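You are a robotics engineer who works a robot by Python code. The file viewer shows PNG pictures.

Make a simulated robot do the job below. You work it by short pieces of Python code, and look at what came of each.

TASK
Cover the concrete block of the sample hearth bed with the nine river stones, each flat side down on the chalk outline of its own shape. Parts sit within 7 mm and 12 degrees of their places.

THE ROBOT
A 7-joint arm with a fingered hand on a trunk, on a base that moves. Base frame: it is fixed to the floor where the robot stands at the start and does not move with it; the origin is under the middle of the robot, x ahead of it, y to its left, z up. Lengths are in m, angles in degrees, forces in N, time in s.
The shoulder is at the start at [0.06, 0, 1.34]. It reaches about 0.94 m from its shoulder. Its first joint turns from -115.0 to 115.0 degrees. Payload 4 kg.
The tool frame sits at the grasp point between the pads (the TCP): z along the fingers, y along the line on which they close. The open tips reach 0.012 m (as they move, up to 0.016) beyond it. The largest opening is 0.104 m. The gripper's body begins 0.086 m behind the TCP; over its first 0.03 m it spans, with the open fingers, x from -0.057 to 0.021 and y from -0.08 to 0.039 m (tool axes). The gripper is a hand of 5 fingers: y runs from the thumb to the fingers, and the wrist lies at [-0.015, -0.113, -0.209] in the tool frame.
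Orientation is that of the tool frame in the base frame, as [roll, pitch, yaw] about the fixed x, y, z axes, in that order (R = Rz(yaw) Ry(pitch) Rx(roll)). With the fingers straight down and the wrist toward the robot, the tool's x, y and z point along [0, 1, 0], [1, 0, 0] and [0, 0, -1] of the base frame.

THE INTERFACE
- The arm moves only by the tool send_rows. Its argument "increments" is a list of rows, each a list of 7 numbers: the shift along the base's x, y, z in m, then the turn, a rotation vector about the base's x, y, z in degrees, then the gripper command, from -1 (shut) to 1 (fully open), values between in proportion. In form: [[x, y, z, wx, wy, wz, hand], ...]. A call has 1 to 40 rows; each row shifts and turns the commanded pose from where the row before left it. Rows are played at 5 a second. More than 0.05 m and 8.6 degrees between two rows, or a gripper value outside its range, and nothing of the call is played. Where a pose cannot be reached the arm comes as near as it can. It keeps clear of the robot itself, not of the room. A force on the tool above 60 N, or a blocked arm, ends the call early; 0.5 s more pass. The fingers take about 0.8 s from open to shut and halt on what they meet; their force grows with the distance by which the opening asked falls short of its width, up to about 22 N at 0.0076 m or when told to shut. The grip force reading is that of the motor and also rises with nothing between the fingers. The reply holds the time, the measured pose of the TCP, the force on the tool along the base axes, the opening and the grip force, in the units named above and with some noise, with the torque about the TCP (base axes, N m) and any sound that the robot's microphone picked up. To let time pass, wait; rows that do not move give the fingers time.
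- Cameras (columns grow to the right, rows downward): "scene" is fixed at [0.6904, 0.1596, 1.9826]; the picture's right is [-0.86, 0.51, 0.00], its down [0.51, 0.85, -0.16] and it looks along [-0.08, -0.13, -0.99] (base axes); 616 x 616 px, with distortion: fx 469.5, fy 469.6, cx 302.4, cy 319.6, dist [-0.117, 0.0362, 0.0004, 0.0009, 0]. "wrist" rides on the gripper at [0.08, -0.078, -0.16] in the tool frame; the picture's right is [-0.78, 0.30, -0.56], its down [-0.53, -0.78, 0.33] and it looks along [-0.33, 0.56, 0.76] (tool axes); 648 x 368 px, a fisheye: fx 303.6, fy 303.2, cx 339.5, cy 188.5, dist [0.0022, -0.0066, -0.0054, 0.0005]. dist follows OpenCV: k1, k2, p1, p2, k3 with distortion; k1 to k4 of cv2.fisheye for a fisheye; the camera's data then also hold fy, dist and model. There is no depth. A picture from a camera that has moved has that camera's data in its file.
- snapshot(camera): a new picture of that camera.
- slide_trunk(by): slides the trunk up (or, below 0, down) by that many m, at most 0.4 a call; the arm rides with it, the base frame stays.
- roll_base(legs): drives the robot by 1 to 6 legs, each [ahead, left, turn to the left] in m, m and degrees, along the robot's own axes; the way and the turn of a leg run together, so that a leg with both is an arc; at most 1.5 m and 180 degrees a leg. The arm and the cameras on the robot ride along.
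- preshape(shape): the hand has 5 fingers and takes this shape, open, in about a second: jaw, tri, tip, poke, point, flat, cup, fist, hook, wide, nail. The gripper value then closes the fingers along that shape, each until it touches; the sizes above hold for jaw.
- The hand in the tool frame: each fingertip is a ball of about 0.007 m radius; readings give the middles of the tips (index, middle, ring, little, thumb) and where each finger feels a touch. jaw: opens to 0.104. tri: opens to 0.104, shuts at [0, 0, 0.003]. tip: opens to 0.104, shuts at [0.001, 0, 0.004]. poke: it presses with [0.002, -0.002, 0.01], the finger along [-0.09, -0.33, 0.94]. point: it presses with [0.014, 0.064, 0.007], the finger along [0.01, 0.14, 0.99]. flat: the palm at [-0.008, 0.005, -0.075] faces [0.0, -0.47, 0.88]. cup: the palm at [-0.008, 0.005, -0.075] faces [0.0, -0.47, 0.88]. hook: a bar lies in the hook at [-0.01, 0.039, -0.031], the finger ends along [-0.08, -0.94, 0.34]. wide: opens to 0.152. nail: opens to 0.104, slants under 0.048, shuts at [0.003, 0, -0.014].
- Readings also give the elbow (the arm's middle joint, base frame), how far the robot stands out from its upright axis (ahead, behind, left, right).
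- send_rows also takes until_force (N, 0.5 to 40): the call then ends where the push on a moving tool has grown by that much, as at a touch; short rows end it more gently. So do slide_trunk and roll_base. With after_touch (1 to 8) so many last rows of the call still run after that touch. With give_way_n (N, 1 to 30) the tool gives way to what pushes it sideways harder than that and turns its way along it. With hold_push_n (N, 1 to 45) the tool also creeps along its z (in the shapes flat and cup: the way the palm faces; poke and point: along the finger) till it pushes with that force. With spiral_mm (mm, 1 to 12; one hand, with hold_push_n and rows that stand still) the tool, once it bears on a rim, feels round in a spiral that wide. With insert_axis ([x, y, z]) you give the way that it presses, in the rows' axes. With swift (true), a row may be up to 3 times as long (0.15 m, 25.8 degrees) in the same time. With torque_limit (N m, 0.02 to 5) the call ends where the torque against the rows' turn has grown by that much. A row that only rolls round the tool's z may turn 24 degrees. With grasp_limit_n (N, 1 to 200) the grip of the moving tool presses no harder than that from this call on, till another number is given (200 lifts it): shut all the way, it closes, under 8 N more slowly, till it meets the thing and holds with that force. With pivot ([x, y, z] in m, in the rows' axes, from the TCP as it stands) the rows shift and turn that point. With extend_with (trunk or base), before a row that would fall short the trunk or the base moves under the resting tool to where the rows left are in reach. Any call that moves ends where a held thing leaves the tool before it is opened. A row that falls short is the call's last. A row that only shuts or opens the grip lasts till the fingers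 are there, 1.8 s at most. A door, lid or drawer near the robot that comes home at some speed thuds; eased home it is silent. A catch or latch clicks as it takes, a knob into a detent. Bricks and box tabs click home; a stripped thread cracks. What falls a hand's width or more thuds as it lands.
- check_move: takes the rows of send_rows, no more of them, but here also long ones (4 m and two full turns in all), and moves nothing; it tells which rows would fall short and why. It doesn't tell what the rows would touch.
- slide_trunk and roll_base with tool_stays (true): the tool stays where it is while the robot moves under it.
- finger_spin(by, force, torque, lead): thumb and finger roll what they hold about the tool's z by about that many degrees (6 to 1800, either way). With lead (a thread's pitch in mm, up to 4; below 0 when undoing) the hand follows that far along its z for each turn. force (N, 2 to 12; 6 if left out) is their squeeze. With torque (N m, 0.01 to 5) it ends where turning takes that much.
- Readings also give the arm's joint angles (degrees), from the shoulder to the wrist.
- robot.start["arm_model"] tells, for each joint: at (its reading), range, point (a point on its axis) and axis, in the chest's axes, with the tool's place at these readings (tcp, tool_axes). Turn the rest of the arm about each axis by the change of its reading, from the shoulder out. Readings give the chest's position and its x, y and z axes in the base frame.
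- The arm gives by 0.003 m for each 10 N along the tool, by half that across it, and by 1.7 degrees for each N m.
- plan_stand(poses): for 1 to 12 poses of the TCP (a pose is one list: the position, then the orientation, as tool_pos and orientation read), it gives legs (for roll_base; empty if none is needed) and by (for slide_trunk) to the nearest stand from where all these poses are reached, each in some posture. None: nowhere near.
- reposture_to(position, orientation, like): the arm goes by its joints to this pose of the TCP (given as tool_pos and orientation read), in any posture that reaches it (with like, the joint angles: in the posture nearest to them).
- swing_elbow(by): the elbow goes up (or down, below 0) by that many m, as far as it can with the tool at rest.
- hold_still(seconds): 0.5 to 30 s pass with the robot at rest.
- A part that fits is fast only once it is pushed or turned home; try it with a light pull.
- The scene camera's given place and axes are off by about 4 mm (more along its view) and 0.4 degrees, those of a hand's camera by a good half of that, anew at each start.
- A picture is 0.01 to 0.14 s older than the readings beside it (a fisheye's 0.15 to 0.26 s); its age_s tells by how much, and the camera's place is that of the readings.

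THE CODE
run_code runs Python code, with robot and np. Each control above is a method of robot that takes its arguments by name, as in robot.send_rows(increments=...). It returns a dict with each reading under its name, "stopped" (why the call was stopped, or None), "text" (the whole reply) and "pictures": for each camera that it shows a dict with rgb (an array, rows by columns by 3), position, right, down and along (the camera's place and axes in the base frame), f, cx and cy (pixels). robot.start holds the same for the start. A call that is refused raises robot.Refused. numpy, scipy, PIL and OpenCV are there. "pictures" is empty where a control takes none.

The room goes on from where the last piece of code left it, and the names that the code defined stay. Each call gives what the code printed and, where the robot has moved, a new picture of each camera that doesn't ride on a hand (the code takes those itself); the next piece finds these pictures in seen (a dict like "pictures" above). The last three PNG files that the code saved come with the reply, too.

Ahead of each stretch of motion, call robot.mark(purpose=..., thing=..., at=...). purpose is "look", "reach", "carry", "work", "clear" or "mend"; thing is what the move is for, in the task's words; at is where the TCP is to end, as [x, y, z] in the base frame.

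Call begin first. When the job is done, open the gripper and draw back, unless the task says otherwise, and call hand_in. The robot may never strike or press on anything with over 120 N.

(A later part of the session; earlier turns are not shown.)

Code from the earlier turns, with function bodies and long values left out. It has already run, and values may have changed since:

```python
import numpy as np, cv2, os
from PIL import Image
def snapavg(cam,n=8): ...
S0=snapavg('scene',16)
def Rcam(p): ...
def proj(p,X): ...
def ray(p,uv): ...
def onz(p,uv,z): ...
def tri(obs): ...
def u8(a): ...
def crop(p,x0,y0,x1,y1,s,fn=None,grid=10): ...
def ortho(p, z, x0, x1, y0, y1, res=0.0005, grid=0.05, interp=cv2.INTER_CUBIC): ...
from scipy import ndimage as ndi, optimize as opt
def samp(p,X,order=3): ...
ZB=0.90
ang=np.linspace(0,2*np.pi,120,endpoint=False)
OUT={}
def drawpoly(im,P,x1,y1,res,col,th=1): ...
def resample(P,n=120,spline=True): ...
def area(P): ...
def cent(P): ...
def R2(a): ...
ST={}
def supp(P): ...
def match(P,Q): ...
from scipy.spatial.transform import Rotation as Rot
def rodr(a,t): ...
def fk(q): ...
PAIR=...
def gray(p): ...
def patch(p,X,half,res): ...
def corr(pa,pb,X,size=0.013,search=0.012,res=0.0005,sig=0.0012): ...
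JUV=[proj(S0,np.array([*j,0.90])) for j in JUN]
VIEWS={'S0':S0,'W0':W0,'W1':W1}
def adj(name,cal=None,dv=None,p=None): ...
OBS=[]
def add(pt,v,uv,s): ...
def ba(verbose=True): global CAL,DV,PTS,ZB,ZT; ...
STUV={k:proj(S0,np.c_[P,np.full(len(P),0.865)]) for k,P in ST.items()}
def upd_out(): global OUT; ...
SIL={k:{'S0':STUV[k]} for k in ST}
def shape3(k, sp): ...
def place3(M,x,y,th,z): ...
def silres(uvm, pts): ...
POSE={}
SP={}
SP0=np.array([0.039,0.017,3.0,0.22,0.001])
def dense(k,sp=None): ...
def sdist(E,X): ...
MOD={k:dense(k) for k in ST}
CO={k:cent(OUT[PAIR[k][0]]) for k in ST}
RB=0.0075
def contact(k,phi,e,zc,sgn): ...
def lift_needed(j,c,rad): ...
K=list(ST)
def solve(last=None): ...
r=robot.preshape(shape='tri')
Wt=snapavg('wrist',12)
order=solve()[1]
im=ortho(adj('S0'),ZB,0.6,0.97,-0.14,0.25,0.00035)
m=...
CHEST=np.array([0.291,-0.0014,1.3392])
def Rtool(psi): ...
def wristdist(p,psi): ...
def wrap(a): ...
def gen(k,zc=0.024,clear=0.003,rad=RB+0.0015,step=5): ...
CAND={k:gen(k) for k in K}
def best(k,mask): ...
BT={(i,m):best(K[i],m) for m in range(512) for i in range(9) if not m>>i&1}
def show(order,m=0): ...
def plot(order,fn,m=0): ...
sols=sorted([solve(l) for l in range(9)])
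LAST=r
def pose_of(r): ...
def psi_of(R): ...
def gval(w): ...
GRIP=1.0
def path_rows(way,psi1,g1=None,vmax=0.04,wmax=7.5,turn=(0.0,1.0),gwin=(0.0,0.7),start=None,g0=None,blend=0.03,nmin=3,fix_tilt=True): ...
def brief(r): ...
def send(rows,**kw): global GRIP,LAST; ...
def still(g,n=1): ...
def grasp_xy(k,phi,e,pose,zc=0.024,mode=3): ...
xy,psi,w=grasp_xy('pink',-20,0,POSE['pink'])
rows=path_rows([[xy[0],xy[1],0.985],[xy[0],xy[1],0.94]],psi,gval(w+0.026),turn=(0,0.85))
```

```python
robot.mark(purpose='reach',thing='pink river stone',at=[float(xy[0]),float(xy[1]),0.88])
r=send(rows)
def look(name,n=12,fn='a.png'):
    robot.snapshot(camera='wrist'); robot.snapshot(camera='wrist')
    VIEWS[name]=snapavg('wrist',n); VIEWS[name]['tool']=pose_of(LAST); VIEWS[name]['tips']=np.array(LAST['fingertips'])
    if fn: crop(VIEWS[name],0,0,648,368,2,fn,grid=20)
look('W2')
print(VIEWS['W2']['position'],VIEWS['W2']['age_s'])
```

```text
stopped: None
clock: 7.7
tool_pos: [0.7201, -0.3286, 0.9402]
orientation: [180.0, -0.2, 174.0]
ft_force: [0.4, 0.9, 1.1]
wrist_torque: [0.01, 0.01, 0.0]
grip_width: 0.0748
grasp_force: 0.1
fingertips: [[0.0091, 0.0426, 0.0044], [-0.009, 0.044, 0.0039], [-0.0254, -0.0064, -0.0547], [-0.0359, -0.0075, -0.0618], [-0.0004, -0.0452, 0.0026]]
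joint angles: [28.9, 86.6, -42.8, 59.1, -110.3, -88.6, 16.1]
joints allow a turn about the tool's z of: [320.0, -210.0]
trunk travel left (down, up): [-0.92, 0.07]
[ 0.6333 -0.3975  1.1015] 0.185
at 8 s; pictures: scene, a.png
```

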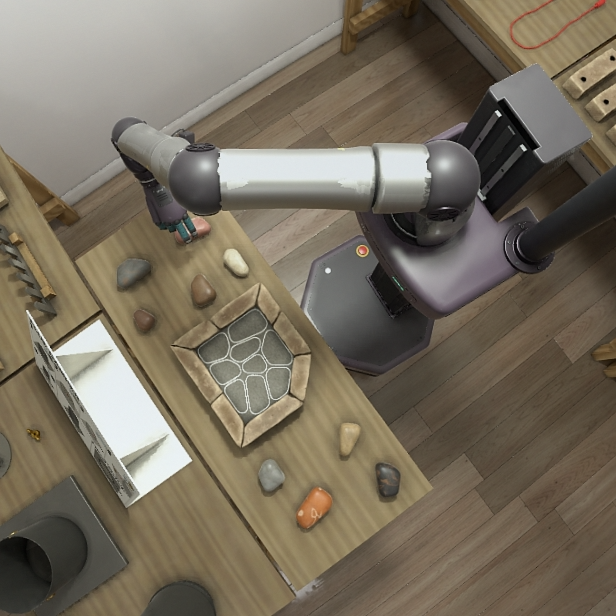

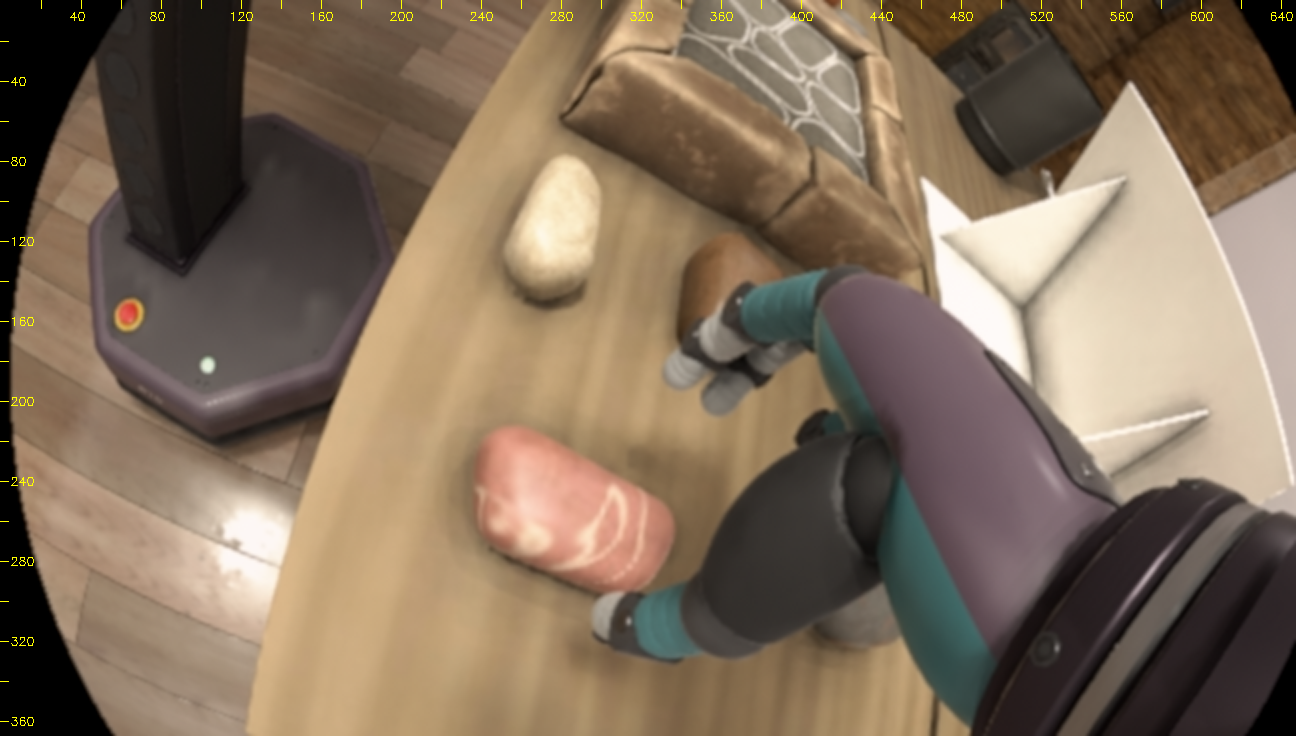

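```python
def add_junctions(name,js=None,minc=0.7,sig=0.3,search=0.008,ref='S0'):
    global OBS
    OBS=[o for o in OBS if not(o[1]==name and o[0][0]=='J')]
    a=adj(ref); b=adj(name); out=[]
    for i,uv in enumerate(JUV):
        if js is not None and i not in js: continue
        X=onz(a,uv,ZB); Y,c=corr(a,b,X,search=search)
        if Y is not None and c>minc: add('J%d'%i,name,proj(b,Y),sig); out.append((i,round(float(c),2),tuple(((Y-X)[:2]*1e3).round(1).tolist())))
    print(name,out)
add_junctions('W2',js=[0,1,2,3,4,5,6,8],search=0.012)
add('Pw','W2',(460.2,88.0),0.7) if False else None
ba(); upd_out()
print(proj(adj('W2'),PTS['Pw']))
def handmask(name):
    p=VIEWS[name]; m=np.zeros((368,648),np.uint8)
    if 'tool' not in p: p['tool']=pose_of(robot.start) if name=='W0' else (np.array([0.6104,-0.3239,1.0943]),Rtool(-0.4)); p['tips']=np.array(robot.start['fingertips'])
    body=np.array([(408,160),(412,135),(428,131),(470,160),(525,210),(560,245),(648,235),(648,368),(484,368),(455,325),(440,295),(400,318),(368,331),(340,328),(338,300),(352,270),(375,240),(395,222),(397,203),(415,200)])
    cv2.fillPoly(m,[body],1)
    c=adj(name); t,R=p['tool']
    for i,root in ((0,(415,148)),(1,(415,172)),(4,(352,308))):
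        X=t+R@p['tips'][i]; uv=proj(c,X); rad=303*0.0095/np.linalg.norm(X-c['position'])
        up=proj(c,t+R@(p['tips'][i]+[0,0.004 if i<4 else -0.004,-0.022]))
        for a,b in ((uv,up),(up,root)): cv2.line(m,tuple(np.round(a).astype(int)),tuple(np.round(b).astype(int)),1,int(2*rad+2))
    return m
def hull2(uvm):
    h=uvm[cv2.convexHull(uvm.astype(np.float32),returnPoints=False)[:,0]]
    return resample(h,72,False)
def edges(name,M,rng=4,mask=None,ming=4.0):
    c=adj(name); H=hull2(proj(c,M)); Hs=ndi.gaussian_filter1d(H,1,axis=0,mode='wrap')
    t=np.roll(Hs,-1,0)-np.roll(Hs,1,0); t/=np.linalg.norm(t,axis=1)[:,None]; n=np.stack([t[:,1],-t[:,0]],-1)
    d=np.arange(-rng-2,rng+2.01,0.25); G=0
    for o in (-1,0,1):
        U=H[:,None]+d[None,:,None]*n[:,None]+o*t[:,None]*(1 if c['model']=='fisheye' else 0.5)
        G=G+np.stack([ndi.map_coordinates(c['rgb'][...,ch].astype(float),[U[...,1],U[...,0]],order=1,mode='nearest') for ch in range(3)],-1)/3
    D=ndi.gaussian_filter1d(G,2.5,axis=1,order=1)*4
    Gn=G/np.linalg.norm(G+1e-3,axis=-1,keepdims=True); lum=(D*Gn).sum(-1); ch=np.linalg.norm(D-lum[...,None]*Gn,axis=-1)
    g=np.sqrt((0.45*lum)**2+(2.0*ch)**2)
    sc=np.sqrt(g)*np.exp(-0.5*(d/(rng*1.1))**2); sc[:,:8]=0; sc[:,-8:]=0
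    # smooth path by dynamic programming (twice round)
    nD=len(d); pen=0.5*np.abs(d[:,None]-d[None])**1.5; acc=np.zeros(nD); bk=[]
    for i in list(range(72))*2:
        T=acc[None]-pen; b=T.argmax(1); acc=T.max(1)+sc[i]; bk.append(b)
    j=acc.argmax(); path=[]
    for b in bk[::-1]: path.append(j); j=b[j]
    path=np.array(path[::-1]); path=np.r_[path[72:108],path[36:72]]
    pts=[]
    for i,j in enumerate(path):
        j=j-2+np.argmax(g[i,j-2:j+3]); 
        if j<2 or j>nD-3 or not(g[i,j]>=g[i,j-1] and g[i,j]>=g[i,j+1]) or g[i,j]<ming: continue
        dd=d[j]+0.25*0.5*(g[i,j-1]-g[i,j+1])/(g[i,j-1]-2*g[i,j]+g[i,j+1]-1e-9); q=H[i]+dd*n[i]
        Hh,Ww=c['rgb'].shape[:2]
        if not(2<q[0]<Ww-3 and 2<q[1]<Hh-3): continue
        if mask is not None and mask[int(q[1]+.5),int(q[0]+.5)]: continue
        pts.append(q)
    return np.array(pts).reshape(-1,2)
def shape3(k,sp):
    H,h0,n,a,d=sp[:5]; P=OUT[PAIR[k][0]]; P=P-cent(P)
    t=np.roll(P,-1,0)-np.roll(P,1,0); nn=np.stack([t[:,1],-t[:,0]],-1); nn/=np.linalg.norm(nn,axis=1)[:,None]
    P=(P+d*nn)[::2]
    ph=np.linspace(0,np.pi/2*0.98,14); su=np.cos(ph)**(2/n); zu=h0+(H-h0)*np.sin(ph)**(2/n)
    u=np.linspace(1,0,6)[:-1]; sl=1-a*(1-np.sqrt(1-(0.97*u)**2))/(1-np.sqrt(1-0.97**2)); zl=h0*(1-u)
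    s=np.r_[sl,su]; z=np.r_[zl,zu]
    M=np.concatenate([s[:,None,None]*P[None],np.broadcast_to(z[:,None,None],(len(z),len(P),1))],-1)
    if len(sp)>5: M[...,2]*=1+M[...,0]*sp[5]+M[...,1]*sp[6]
    return M
for k in K: SP[k]=np.r_[SP0,0,0]
def model(k,pose=None,z=None): 
    pose=POSE[k] if pose is None else pose
    return place3(shape3(k,SP[k]),*pose,ZT if z is None else z)
def overlay(items,fn,size=500):
    tiles=[]
    for name,M,pts in items:
        c=adj(name); H=hull2(proj(c,M)); m=H.mean(0); hw=int(np.ptp(H,axis=0).max()*0.5+10); s=size/(2*hw)
        A=np.array([[s,0,size/2-s*m[0]],[0,s,size/2-s*m[1]]]); im=cv2.warpAffine(u8(c['rgb']),A,(size,size),flags=cv2.INTER_CUBIC)
        cv2.polylines(im,[np.round((H*s+A[:,2])*16).astype(np.int32)],True,(0,255,0),1,cv2.LINE_AA,4)
        if pts is not None:
            for q in pts: cv2.circle(im,tuple(np.round(q*s+A[:,2]).astype(int)),2,(0,0,255),-1)
        cv2.putText(im,name,(5,20),0,.7,(255,255,0),2); tiles.append(im)
    n=min(3,len(tiles))
    while len(tiles)%n: tiles.append(tiles[0]*0)
    Image.fromarray(np.vstack([np.hstack(tiles[i:i+n]) for i in range(0,len(tiles),n)])).save(fn)
SPM=np.array([39,17,3.0,0.22,1.0,0,0]); SPS=np.array([4,4,0.6,0.1,1.0,2,2]); SPU=np.array([1e-3,1e-3,1,1,1e-3,1,1])
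MASKS={}
def getmask(v):
    if VIEWS[v]['model']!='fisheye': return None
    if v not in MASKS: MASKS[v]=handmask(v)
    return MASKS[v]
def fitstone(k,views,auto=(),rng=(5,3),fn=None):
    for it in range(len(rng)):
        for v in auto: SIL[k][v]=edges(v,model(k),rng[it] if VIEWS[v]['model']=='fisheye' else 1.5,getmask(v))
        cams={v:adj(v) for v in views}
        def f(x):
            M=place3(shape3(k,x[3:]*SPU),x[0]*1e-3,x[1]*1e-3,x[2],ZT); r=[]
            for v in views:
                s=SIL[k][v]; r.append(silres(proj(cams[v],M),s)/0.4*min(1,np.sqrt(18/len(s))))
            return np.r_[np.concatenate(r),(x[3:]-SPM)/SPS]
        x0=np.r_[POSE[k]*[1e3,1e3,1],SP[k]/SPU]
        s=opt.least_squares(lambda dx:f(x0+dx-100),np.full(10,100.),diff_step=2e-4,loss='soft_l1')
        x=x0+s.x-100; POSE[k]=x[:3]*[1e-3,1e-3,1]; SP[k]=x[3:]*SPU
    print(k,x.round(2),'rms',np.sqrt(np.mean(s.fun**2)).round(2))
    if fn: overlay([(v,model(k),SIL[k][v]) for v in views],fn)
fitstone('pink',['S0','W0','W1','W2'],auto=['W0','W1','W2'],rng=(6,4,3),fn='a.png')
fitstone('cream',['S0','W0','W1','W2'],auto=['W0','W1','W2'],rng=(6,4,3),fn='b.png')
```

```text
W2 [(1, 0.75, (-3.0, 4.6)), (2, 0.77, (-3.6, 3.6)), (3, 0.82, (-3.2, 4.0)), (6, 0.72, (-3.8, 4.2))]
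scene [ 1.4 -1.  -0.5] [-0.1  -0.08  0.05] wrist [ 0.3  2.  -0.4] [ 0.12 -0.05 -0.16] sd [1.7 1.3 1.7]
ZB 0.9047 3.2 ZT 0.8526 4.8 J0 [0.7827 0.0505 0.9047] [1.4 2.3 3.2]
{'W2': 0.08, 'W0': 0.62, 'W1': 0.31, 'S0': 0.31}
[478.7548703  277.90318225]
pink [ 718.51 -329.3   104.72   35.69   17.65    3.      0.12    1.45   -2.04   -2.92] rms 0.58
cream [ 665.28 -199.08  -79.87   37.43   13.84    3.21    0.63    1.5    -1.38   -4.75] rms 0.62
at 8 s; pictures: a.png, b.png
```

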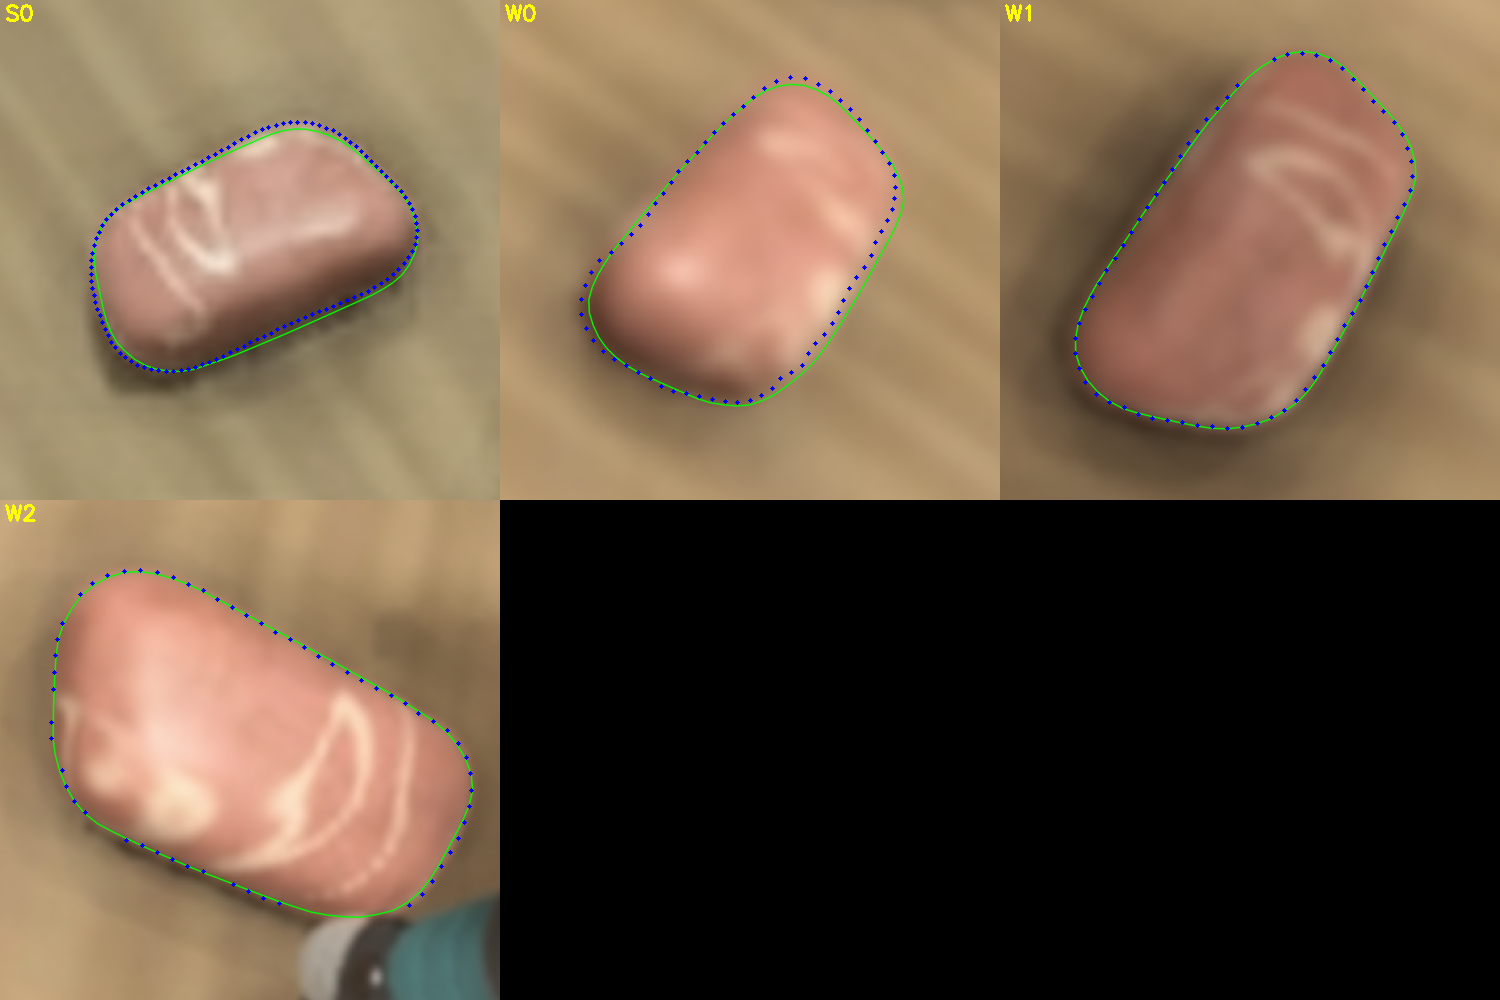

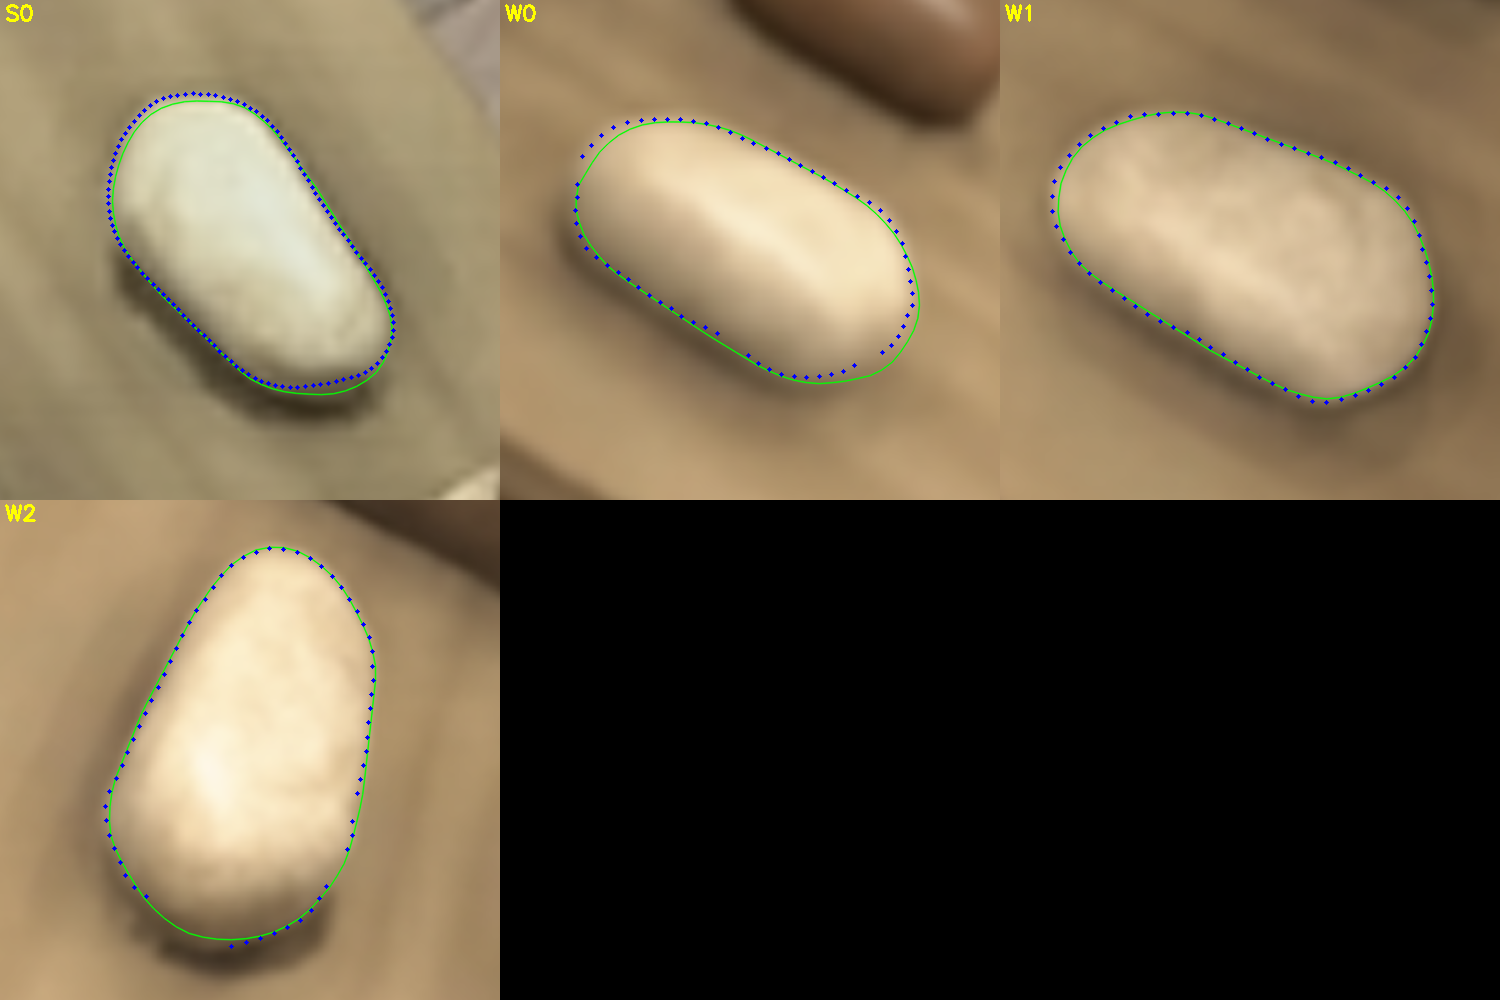

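```python
def stone_obs(k,views,tag=''):
    global OBS
    M=model(k); C=np.array([*POSE[k][:2],ZT+0.018])
    for v in views:
        c=adj(v); uvm=proj(c,M); s=SIL[k][v]
        sol=opt.least_squares(lambda d:silres(uvm+d-10,s),[10.,10.],loss='soft_l1',f_scale=0.4,diff_step=1e-3)
        OBS=[o for o in OBS if not(o[0]=='S'+k+tag and o[1]==v)]
        add('S'+k+tag,v,proj(c,C)+sol.x-10,0.4 if c['model']!='fisheye' else 0.5)
SV={'pink':['S0','W0','W1','W2'],'cream':['S0','W0','W1','W2'],'brown':['S0','W0','W1'],'grey':['S0','W0','W1'],'small':['S0','W0','W1']}
for k in ['brown','grey','small']: fitstone(k,SV[k],auto=['W1'],rng=(3,2))
for it in range(2):
    for k in SV: stone_obs(k,SV[k])
    ba(); upd_out()
    for k in SV: fitstone(k,SV[k],rng=(2,))
print({k:v.round(4) for k,v in PTS.items() if k[0]=='S'})
c=adj('W2'); t,R=VIEWS['W2']['tool']
im=crop(VIEWS['W2'],270,150,400,340,6)
for tip in VIEWS['W2']['tips'][[0,1,4]]:
    X=t+R@tip; uv=proj(c,X); rad=303*0.007/np.linalg.norm(X-c['position'])
    cv2.circle(im,tuple(((uv-[270,150]+.5)*6).astype(int)),int(rad*6),(0,255,0),1)
Image.fromarray(im).save('a.png')
overlay([(v,model(k),SIL[k][v]) for k in ['brown','grey','small'] for v in SV[k]],'b.png',400)
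```

```text
brown [ 769.33 -177.99 -156.88   37.52   19.58    3.23    0.18    0.24   -1.78   -1.56] rms 0.6
grey [ 899.96 -312.5   -85.77   38.16   17.3     3.25    0.26    1.73   -1.93    1.61] rms 0.42
small [ 929.12 -189.56  -62.63   40.18   17.14    2.28    0.22    0.2    -0.77    2.47] rms 0.52
scene [ 1.5 -1.   0.1] [-0.01 -0.06 -0.12] wrist [ 0.5  1.6 -0.3] [ 0.23 -0.03 -0.21] sd [1.4 1.2 1.6]
ZB 0.9039 2.9 ZT 0.8518 4.5 J0 [0.7837 0.0513 0.9038] [1.2 1.8 2.9]
{'W2': 0.1, 'W0': 0.46, 'W1': 0.28, 'S0': 0.29}
pink [ 718.63 -329.22  104.81   35.74   17.46    3.24    0.11    1.33   -1.49   -2.93] rms 0.48
cream [ 665.62 -198.67  -79.76   37.16   13.86    3.36    0.63    1.52   -1.36   -4.93] rms 0.5
brown [ 769.89 -177.73 -156.55   37.49   18.57    3.36    0.19    0.32   -1.8    -1.33] rms 0.48
grey [ 900.27 -312.65  -85.57   38.12   16.57    3.28    0.24    1.57   -1.66    2.02] rms 0.36
small [ 929.67 -189.64  -62.83   40.61   16.52    2.28    0.22    0.19   -0.55    2.54] rms 0.43
scene [ 1.4 -1.   0.3] [-0.01 -0.07 -0.12] wrist [ 0.5  1.5 -0.2] [ 0.23 -0.03 -0.21] sd [1.4 1.2 1.6]
ZB 0.9039 2.9 ZT 0.8518 4.5 J0 [0.7838 0.0512 0.9039] [1.2 1.8 2.9]
{'W2': 0.09, 'W0': 0.46, 'W1': 0.28, 'S0': 0.29}
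pink [ 718.6  -329.23  104.81   35.38   18.2     3.22    0.11    1.32   -1.48   -3.  ] rms 0.47
cream [ 665.67 -198.7   -79.73   37.13   13.76    3.39    0.63    1.5    -1.38   -4.91] rms 0.5
brown [ 769.92 -177.78 -156.54   37.44   18.54    3.37    0.19    0.32   -1.84   -1.29] rms 0.47
grey [ 900.27 -312.7   -85.58   38.07   16.52    3.28    0.24    1.59   -1.62    2.1 ] rms 0.36
small [ 929.68 -189.7   -62.83   40.63   16.46    2.29    0.23    0.19   -0.55    2.54] rms 0.42
{'Sbrown': array([ 0.7699, -0.1778,  0.87  ]), 'Scream': array([ 0.6657, -0.1987,  0.8698]), 'Sgrey': array([ 0.9003, -0.3126,  0.8698]), 'Spink': array([ 0.7187, -0.3292,  0.8696]), 'Ssmall': array([ 0.9295, -0.1897,  0.8705])}
at 8 s; pictures: a.png, b.png
```

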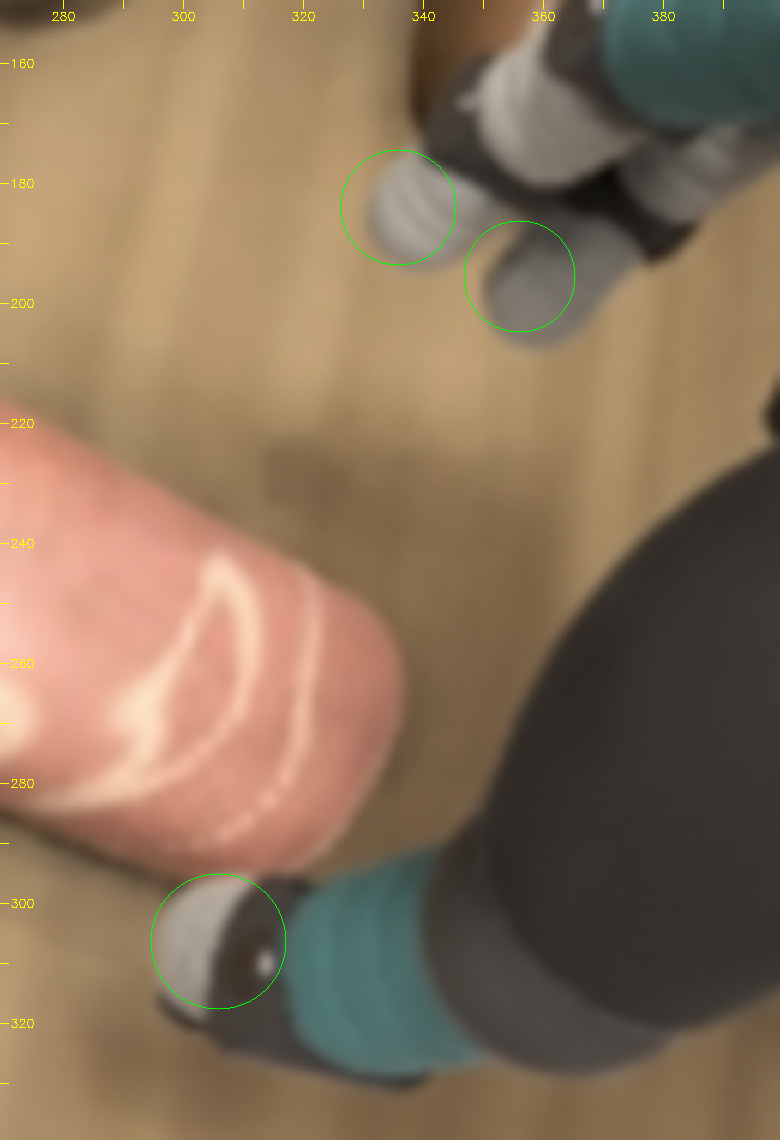

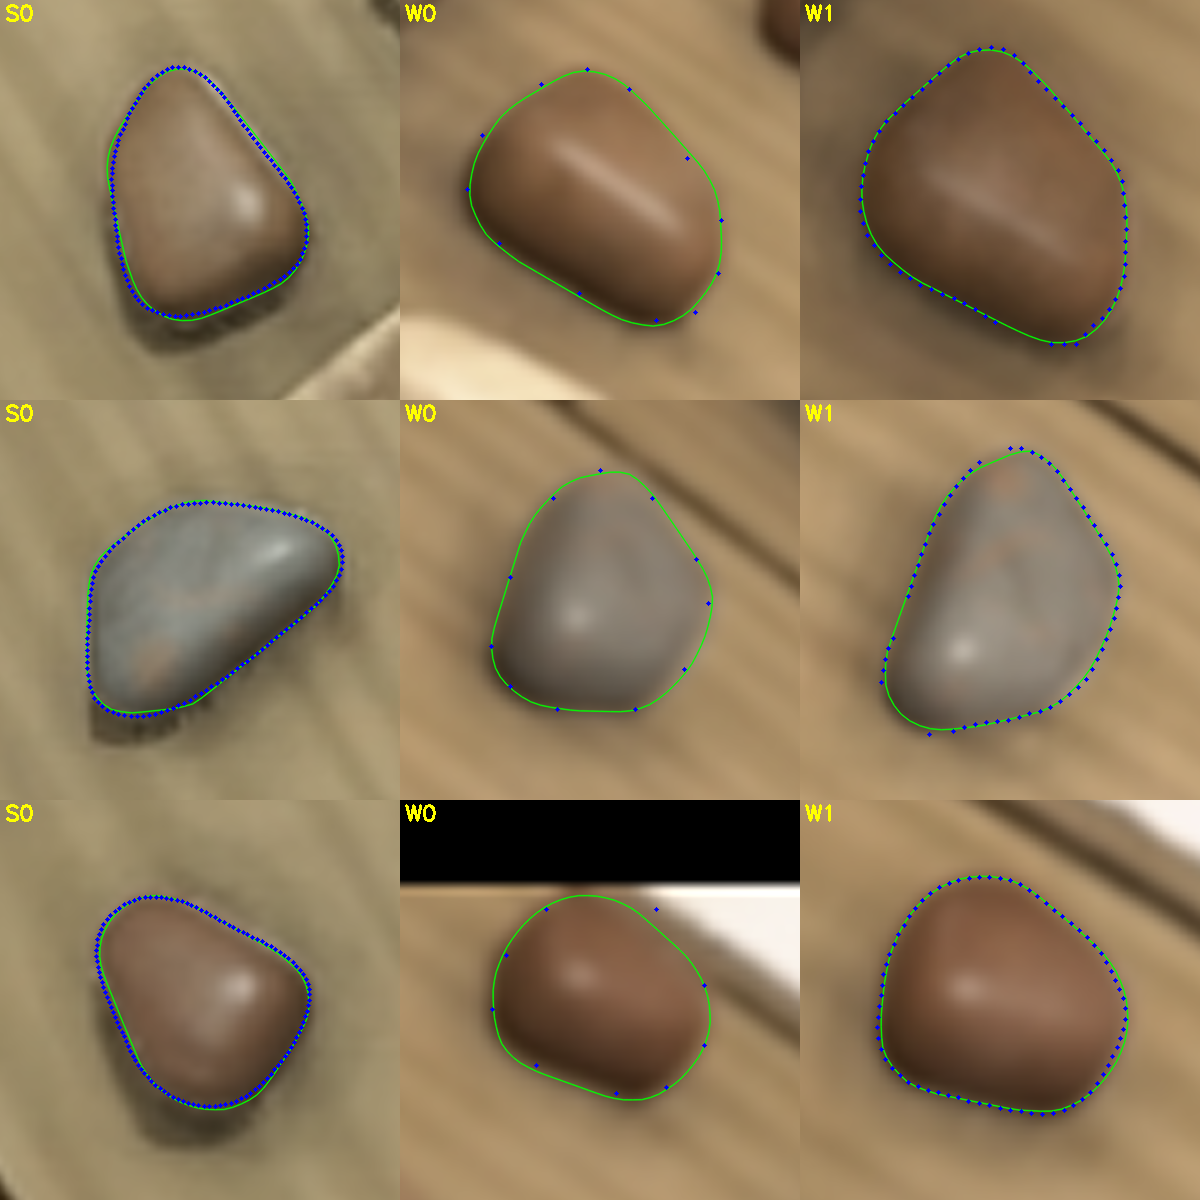

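```python
for k in K: MOD[k]=dense(k); CO[k]=cent(OUT[PAIR[k][0]])
xy,psi,w=grasp_xy('pink',-20,0,POSE['pink']); print(xy,psi,w)
zg=ZT+0.022+0.0035
robot.mark(purpose='reach',thing='pink river stone',at=[float(xy[0]),float(xy[1]),float(zg)])
rows=path_rows([[xy[0],xy[1],zg]],psi,vmax=0.02)
rows+=still(GRIP,1)+still(-1,1)
r=send(rows)
look('G1',fn=None); overlay([('G1',model('pink'),None)],'a.png',700)
```

```text
[ 0.71852669 -0.33006874] 84.8074258441925 0.04809256895578845
stopped: None
clock: 11.7
tool_pos: [0.7197, -0.3303, 0.8788]
orientation: [-180.0, 0.0, 175.0]
ft_force: [0.0, 0.5, 0.6]
mean force: [0.03, 0.17, 0.19]
wrist_torque: [0.02, 0.02, 0.02]
grip_width: 0.0358
grasp_force: 21.8
fingertips: [[0.0081, 0.0262, 0.0037], [-0.0091, 0.0265, 0.0044], [-0.025, -0.0075, -0.0613], [-0.0367, -0.0072, -0.0667], [-0.0005, -0.0291, 0.0029]]
touch: [[0.0069, 0.0212, 0.0038], [-0.0099, 0.0208, 0.0044], -, -, [0.0002, -0.0236, 0.0025]]
joint angles: [31.4, 94.7, -41.3, 51.2, -108.7, -85.7, 16.4]
joints allow a turn about the tool's z of: [320.0, -210.0]
trunk travel left (down, up): [-0.92, 0.07]
at 12 s; pictures: scene, a.png
```

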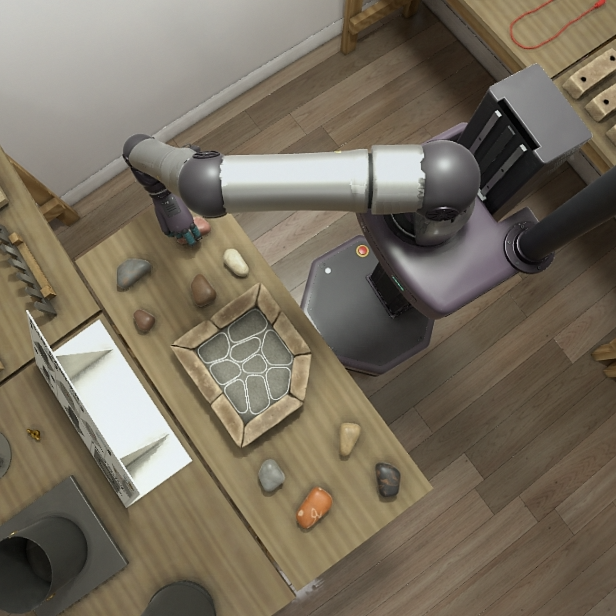

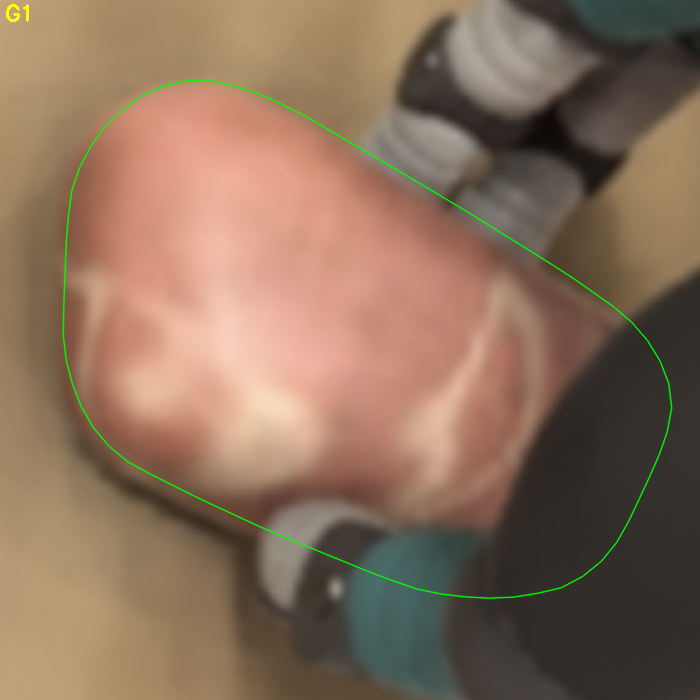

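```python
HOLD={}
def note_hold(k,shift=(0,0)):
    t,R=pose_of(LAST); ps=psi_of(R)
    HOLD[k]=dict(off=R2(-ps)@(POSE[k][:2]-t[:2])+np.array(shift),dth=POSE[k][2]-ps,h=t[2]-ZT,psi=ps)
def target(k,bias=(0,0)):
    h=HOLD[k]; ps=-h['dth']; xy=CO[k]+np.array(bias)-R2(ps)@h['off']; return xy,ps
note_hold('pink',(-0.0013,0))
xy,psi=target('pink'); print(xy,psi,HOLD)
t,R=pose_of(LAST)
robot.mark(purpose='carry',thing='pink river stone',at=[float(xy[0]),float(xy[1]),float(ZB+HOLD['pink']['h'])])
rows=path_rows([[t[0],t[1],0.985],[xy[0],xy[1],0.995],[xy[0],xy[1],0.958]],psi,turn=(0.1,0.92),blend=0.04)
print(len(rows),robot.check_move(increments=rows)['text'])
r=send(rows)
look('H1')
```

```text
[0.77689007 0.10494353] -19.807425844192494 {'pink': {'off': array([-0.00032662,  0.00118616]), 'dth': np.float64(19.807425844192494), 'h': np.float64(0.02702727080192102), 'psi': np.float64(85.0)}}
19 every row is in reach
fingertips at the last pose, as now bent (base frame): [[0.804, 0.104, 0.953], [0.798, 0.088, 0.953], [0.761, 0.084, 1.018], [0.758, 0.074, 1.024], [0.749, 0.115, 0.954]]
stopped: stopped in row 6: the held thing left the tool; the commanded pose is now the measured one
clock: 13.2
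tool_pos: [0.7226, -0.3132, 0.9766]
orientation: [-180.0, 0.1, 165.9]
ft_force: [0.1, -1.0, 0.4]
wrist_torque: [0.04, -0.05, -0.03]
grip_width: 0.0047
grasp_force: 0.1
fingertips: [[0.0087, 0.0109, 0.0037], [-0.0088, 0.0102, 0.0038], [-0.0251, -0.0073, -0.056], [-0.0372, -0.0087, -0.0628], [-0.0002, -0.012, 0.0029]]
joint angles: [25.7, 80.0, -43.4, 69.4, -107.1, -87.0, 18.7]
joints allow a turn about the tool's z of: [320.0, -220.0]
trunk travel left (down, up): [-0.92, 0.07]
stopped in row 6: the held thing left the tool; the commanded pose is now the measured one
at 13 s; pictures: scene, a.png
```

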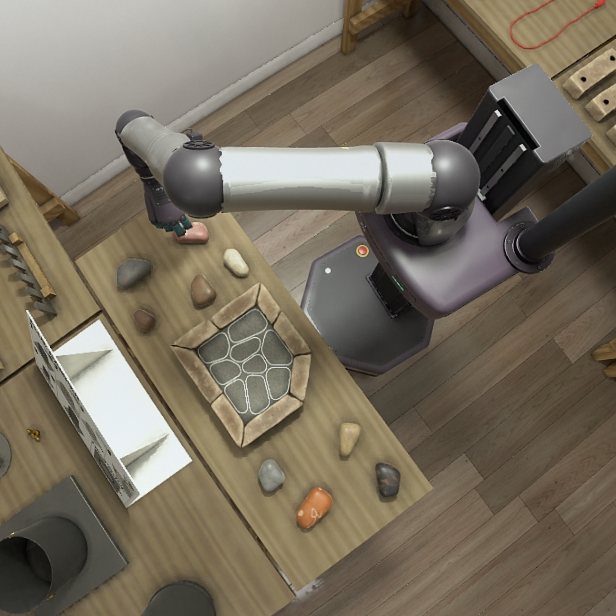

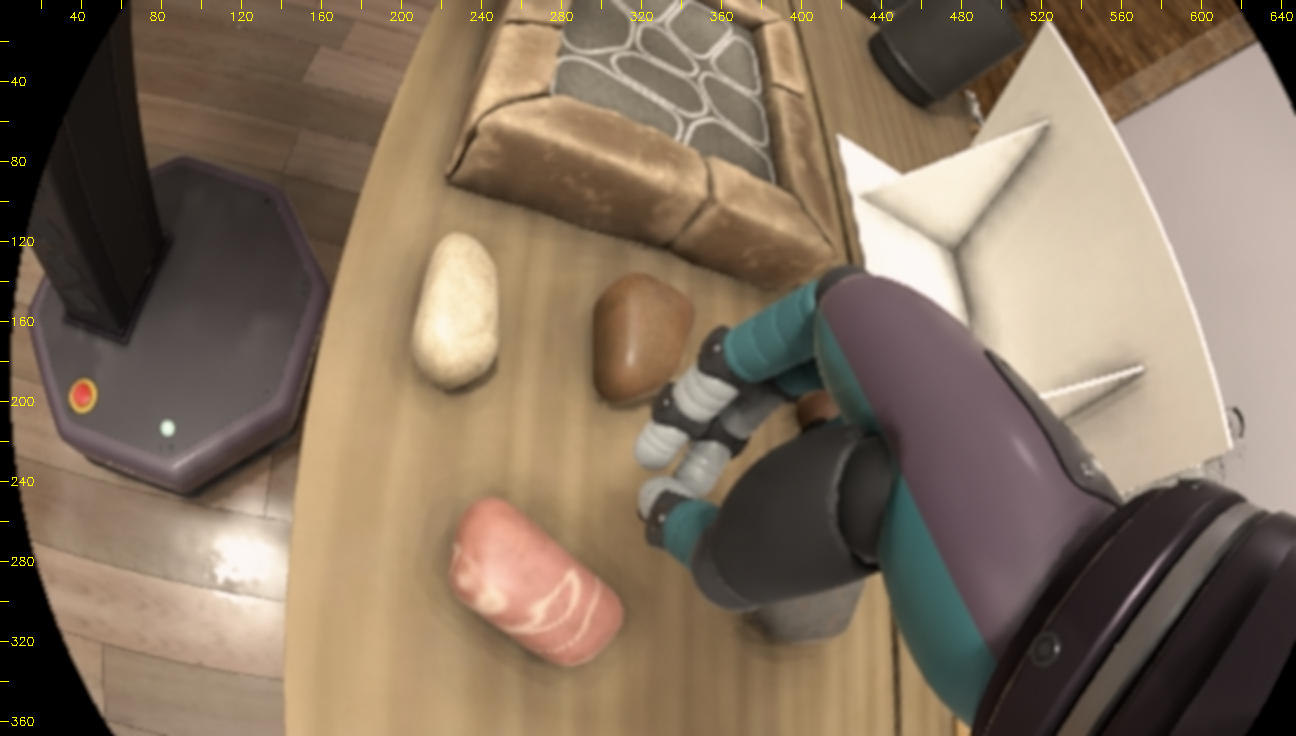

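```python
add_junctions('H1',js=[0,1,2,3,4,5,6,7,8],search=0.008)
for k in ['cream','brown']:
    SV[k]=SV[k]+['H1']; fitstone(k,SV[k],auto=['H1'],rng=(5,3))
for it in range(2):
    for k in SV: stone_obs(k,SV[k])
    ba(); upd_out()
    for k in SV: fitstone(k,SV[k],rng=(2,))
OLDPINK=(POSE['pink'].copy(),dict(SIL['pink']),list(SV['pink'])); del SV['pink']
def fitpose(k,views,pose,z=None,rng=(10,6,4,3),fn=None,free_z=False):
    pose=np.array(pose,float); z=ZT if z is None else z; M0=shape3(k,SP[k]); cams={v:adj(v) for v in views}
    for rg in rng:
        E={v:edges(v,place3(M0,*pose,z),rg if VIEWS[v]['model']=='fisheye' else min(rg,6)/2,getmask(v)) for v in views}
        def f(x):
            M=place3(M0,pose[0]+(x[0]-100)*1e-3,pose[1]+(x[1]-100)*1e-3,pose[2]+x[2]-100,z+(x[3]-100)*1e-3)
            return np.r_[np.concatenate([silres(proj(cams[v],M),E[v])/0.5*min(1,np.sqrt(18/len(E[v]))) for v in views]),(x[3]-100)/(5 if free_z else 0.01)]
        s=opt.least_squares(f,np.full(4,100.),diff_step=2e-4,loss='soft_l1')
        pose=pose+(s.x[:3]-100)*[1e-3,1e-3,1]; z=z+(s.x[3]-100)*1e-3
    print(k,'pose',pose.round(4),'z',round(z,4),'rms',np.sqrt(np.mean(s.fun**2)).round(2))
    if fn: overlay([(v,place3(M0,*pose,z),E[v]) for v in views],fn)
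    return pose,z,E
pose,z,E=fitpose('pink',['H1'],OLDPINK[0]+[0,0.008,-5],fn='a.png')
overlay([(v,model(k),SIL[k][v]) for k in ['brown','cream'] for v in ['W0','W1','H1']],'b.png',450)
```

```text
H1 []
cream [ 665.62 -198.64  -79.71   37.63   13.38    3.66    0.63    1.52   -1.35   -6.79] rms 0.9
brown [ 770.46 -177.98 -154.89   41.6    15.84    3.35    0.2     0.52    0.34   -4.08] rms 0.92
scene [ 1.3 -1.3  0.3] [-0.02 -0.06 -0.1 ] wrist [ 0.8  1.9 -0.1] [ 0.19 -0.02 -0.23] sd [1.4 1.2 1.6]
ZB 0.9044 2.9 ZT 0.8523 4.5 J0 [0.7836 0.0509 0.9044] [1.2 1.8 2.9]
{'W0': 0.46, 'W1': 0.3, 'H1': 0.91, 'W2': 0.29, 'S0': 0.3}
pink [ 718.44 -329.27  104.83   35.6    18.51    3.22    0.11    1.27   -1.57   -2.78] rms 0.47
cream [ 665.58 -198.89  -79.76   37.86   13.41    3.59    0.64    1.52   -1.36   -6.9 ] rms 0.76
brown [ 770.55 -178.27 -154.79   40.66   15.44    3.41    0.19    0.52   -0.01   -4.03] rms 1.02
grey [ 900.13 -312.82  -85.59   38.16   16.47    3.27    0.25    1.6    -1.66    2.02] rms 0.36
small [ 929.49 -189.87  -62.83   40.64   16.56    2.29    0.23    0.19   -0.55    2.48] rms 0.43
scene [ 1.3 -1.3  0.3] [-0.02 -0.07 -0.1 ] wrist [ 0.8  1.9 -0.1] [ 0.19 -0.02 -0.23] sd [1.4 1.2 1.6]
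ZB 0.9044 2.9 ZT 0.8523 4.5 J0 [0.7836 0.0509 0.9044] [1.2 1.8 2.9]
{'W0': 0.46, 'W1': 0.3, 'H1': 0.89, 'W2': 0.29, 'S0': 0.3}
pink [ 718.44 -329.27  104.83   35.6    18.51    3.22    0.11    1.27   -1.57   -2.78] rms 0.47
cream [ 665.58 -198.89  -79.76   37.86   13.41    3.59    0.64    1.52   -1.36   -6.9 ] rms 0.76
brown [ 770.55 -178.27 -154.77   40.58   15.39    3.42    0.19    0.52   -0.05   -4.02] rms 1.02
grey [ 900.13 -312.82  -85.59   38.16   16.47    3.27    0.25    1.6    -1.66    2.02] rms 0.36
small [ 929.47 -189.85  -62.84   40.64   16.56    2.29    0.23    0.19   -0.55    2.48] rms 0.43
pink pose [  0.7258  -0.3248 105.559 ] z 0.8523 rms 1.01
at 13 s; pictures: a.png, b.png
```

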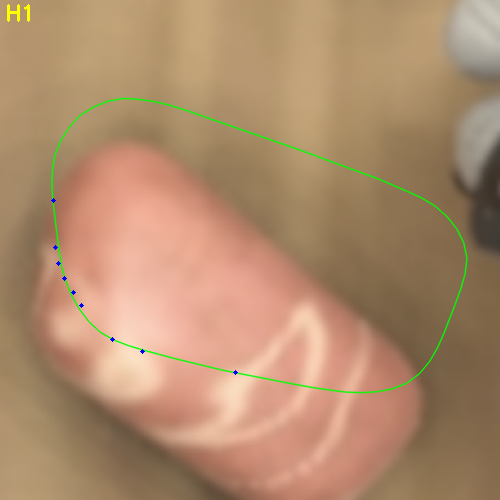

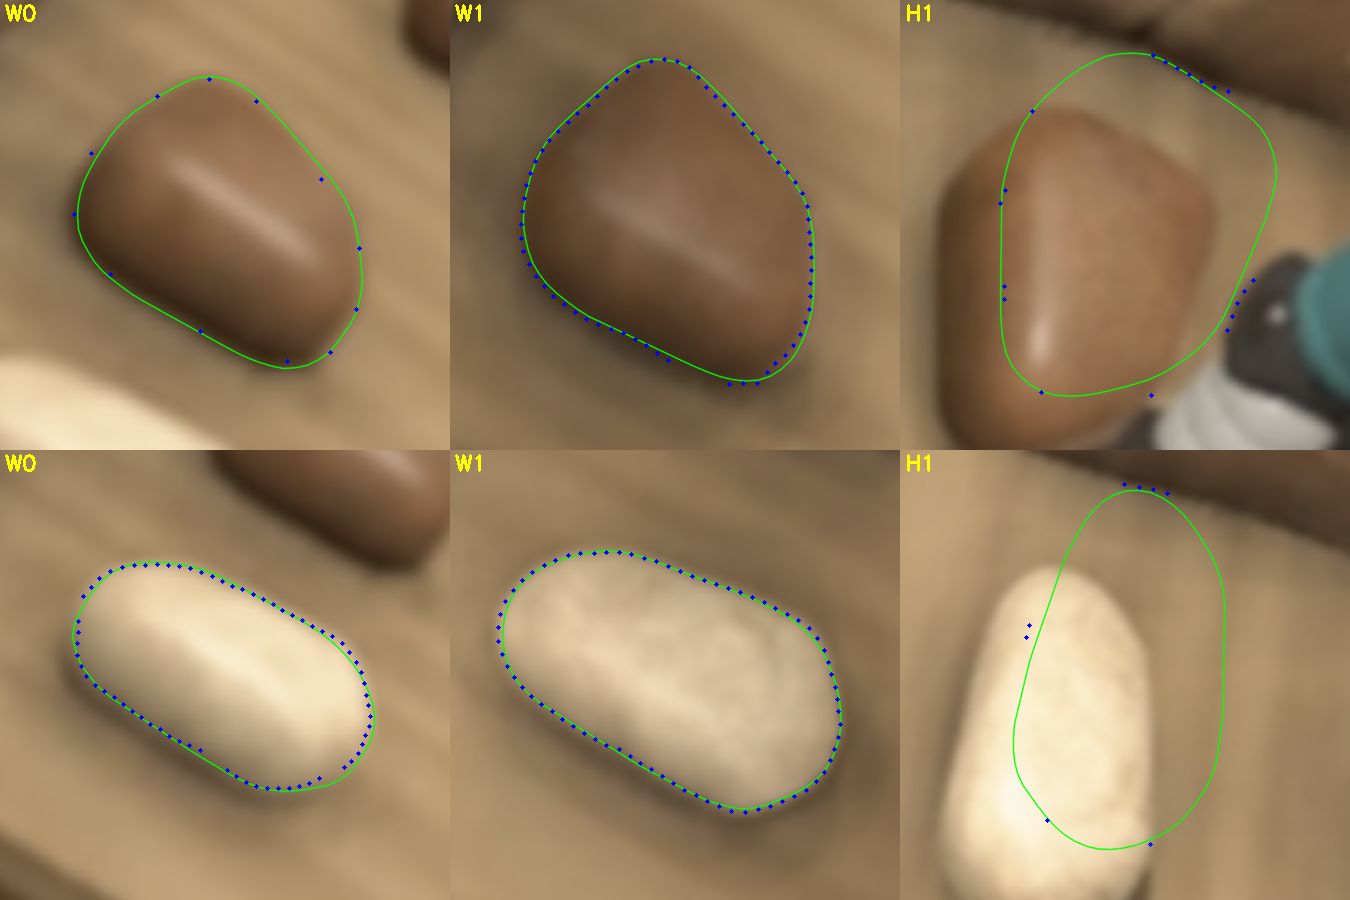

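```python
OBS=[o for o in OBS if o[1]!='H1']
for k in ['cream','brown']: SV[k].remove('H1'); del SIL[k]['H1']
for it in range(2):
    ba(); upd_out()
    for k in SV: fitstone(k,SV[k],rng=(2,))
    for k in SV: stone_obs(k,SV[k])
fitstone('pink',OLDPINK[2],rng=(2,))
s=robot.snapshot(camera='wrist'); print(s['text'],s['taken'],{k:v for k,v in s['pictures']['wrist'].items() if k!='rgb'})
print(VIEWS['H1']['position'],VIEWS['H1']['age_s'],VIEWS['H1']['std'])
look('H1b'); print(VIEWS['H1b']['position'],np.abs(VIEWS['H1b']['rgb']-VIEWS['H1']['rgb']).mean())
VIEWS['S2']=snapavg('scene',6)
a=crop(S0,160,200,230,270,8); b=crop(VIEWS['S2'],160,200,230,270,8); Image.fromarray(np.hstack([a,b])).save('b.png')
```

```text
scene [ 1.4 -1.1  0.4] [-0.01 -0.06 -0.12] wrist [ 0.6  1.5 -0.2] [ 0.23 -0.03 -0.21] sd [1.4 1.2 1.6]
ZB 0.9039 2.9 ZT 0.8517 4.5 J0 [0.7838 0.0511 0.9039] [1.2 1.8 2.9]
{'W2': 0.1, 'W0': 0.46, 'W1': 0.28, 'S0': 0.29}
cream [ 665.74 -198.74  -79.74   37.33   13.94    3.38    0.64    1.5    -1.38   -4.98] rms 0.5
brown [ 770.01 -177.84 -156.55   37.56   18.66    3.36    0.19    0.33   -1.82   -1.31] rms 0.47
grey [ 900.36 -312.77  -85.58   38.17   16.7     3.25    0.25    1.61   -1.62    2.09] rms 0.37
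small [ 929.79 -189.78  -62.88   40.53   16.12    2.33    0.23    0.19   -0.55    2.6 ] rms 0.42
scene [ 1.4 -1.1  0.4] [-0.01 -0.06 -0.12] wrist [ 0.6  1.5 -0.2] [ 0.23 -0.03 -0.21] sd [1.4 1.2 1.6]
ZB 0.9039 2.9 ZT 0.8518 4.5 J0 [0.7838 0.0512 0.9039] [1.2 1.8 2.9]
{'W2': 0.09, 'W0': 0.46, 'W1': 0.28, 'S0': 0.29}
cream [ 665.69 -198.72  -79.73   37.09   13.85    3.4     0.63    1.5    -1.37   -4.93] rms 0.5
brown [ 769.94 -177.82 -156.55   37.44   18.54    3.37    0.19    0.33   -1.83   -1.31] rms 0.47
grey [ 900.26 -312.72  -85.58   38.11   16.69    3.25    0.24    1.6    -1.63    2.09] rms 0.37
small [ 929.69 -189.75  -62.88   40.47   16.06    2.33    0.23    0.18   -0.56    2.62] rms 0.42
pink [ 718.6  -329.23  104.82   35.41   18.36    3.22    0.11    1.31   -1.45   -2.96] rms 0.47
taken  {'position': array([ 0.6249, -0.3697,  1.1358]), 'right': array([0.8241, 0.1   , 0.5575]), 'down': array([ 0.3313, -0.8833, -0.3315]), 'along': array([ 0.4593,  0.458 , -0.7612]), 'f': 303.6, 'cx': 339.5, 'cy': 188.5, 'fy': 303.2, 'dist': array([ 0.0022, -0.0066, -0.0054,  0.0005]), 'model': 'fisheye', 'age_s': 0.191}
[ 0.6249 -0.3697  1.1358] 0.191 6.1341686
[ 0.6249 -0.3697  1.1358] 0.26045302
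at 13 s; pictures: a.png, b.png
```

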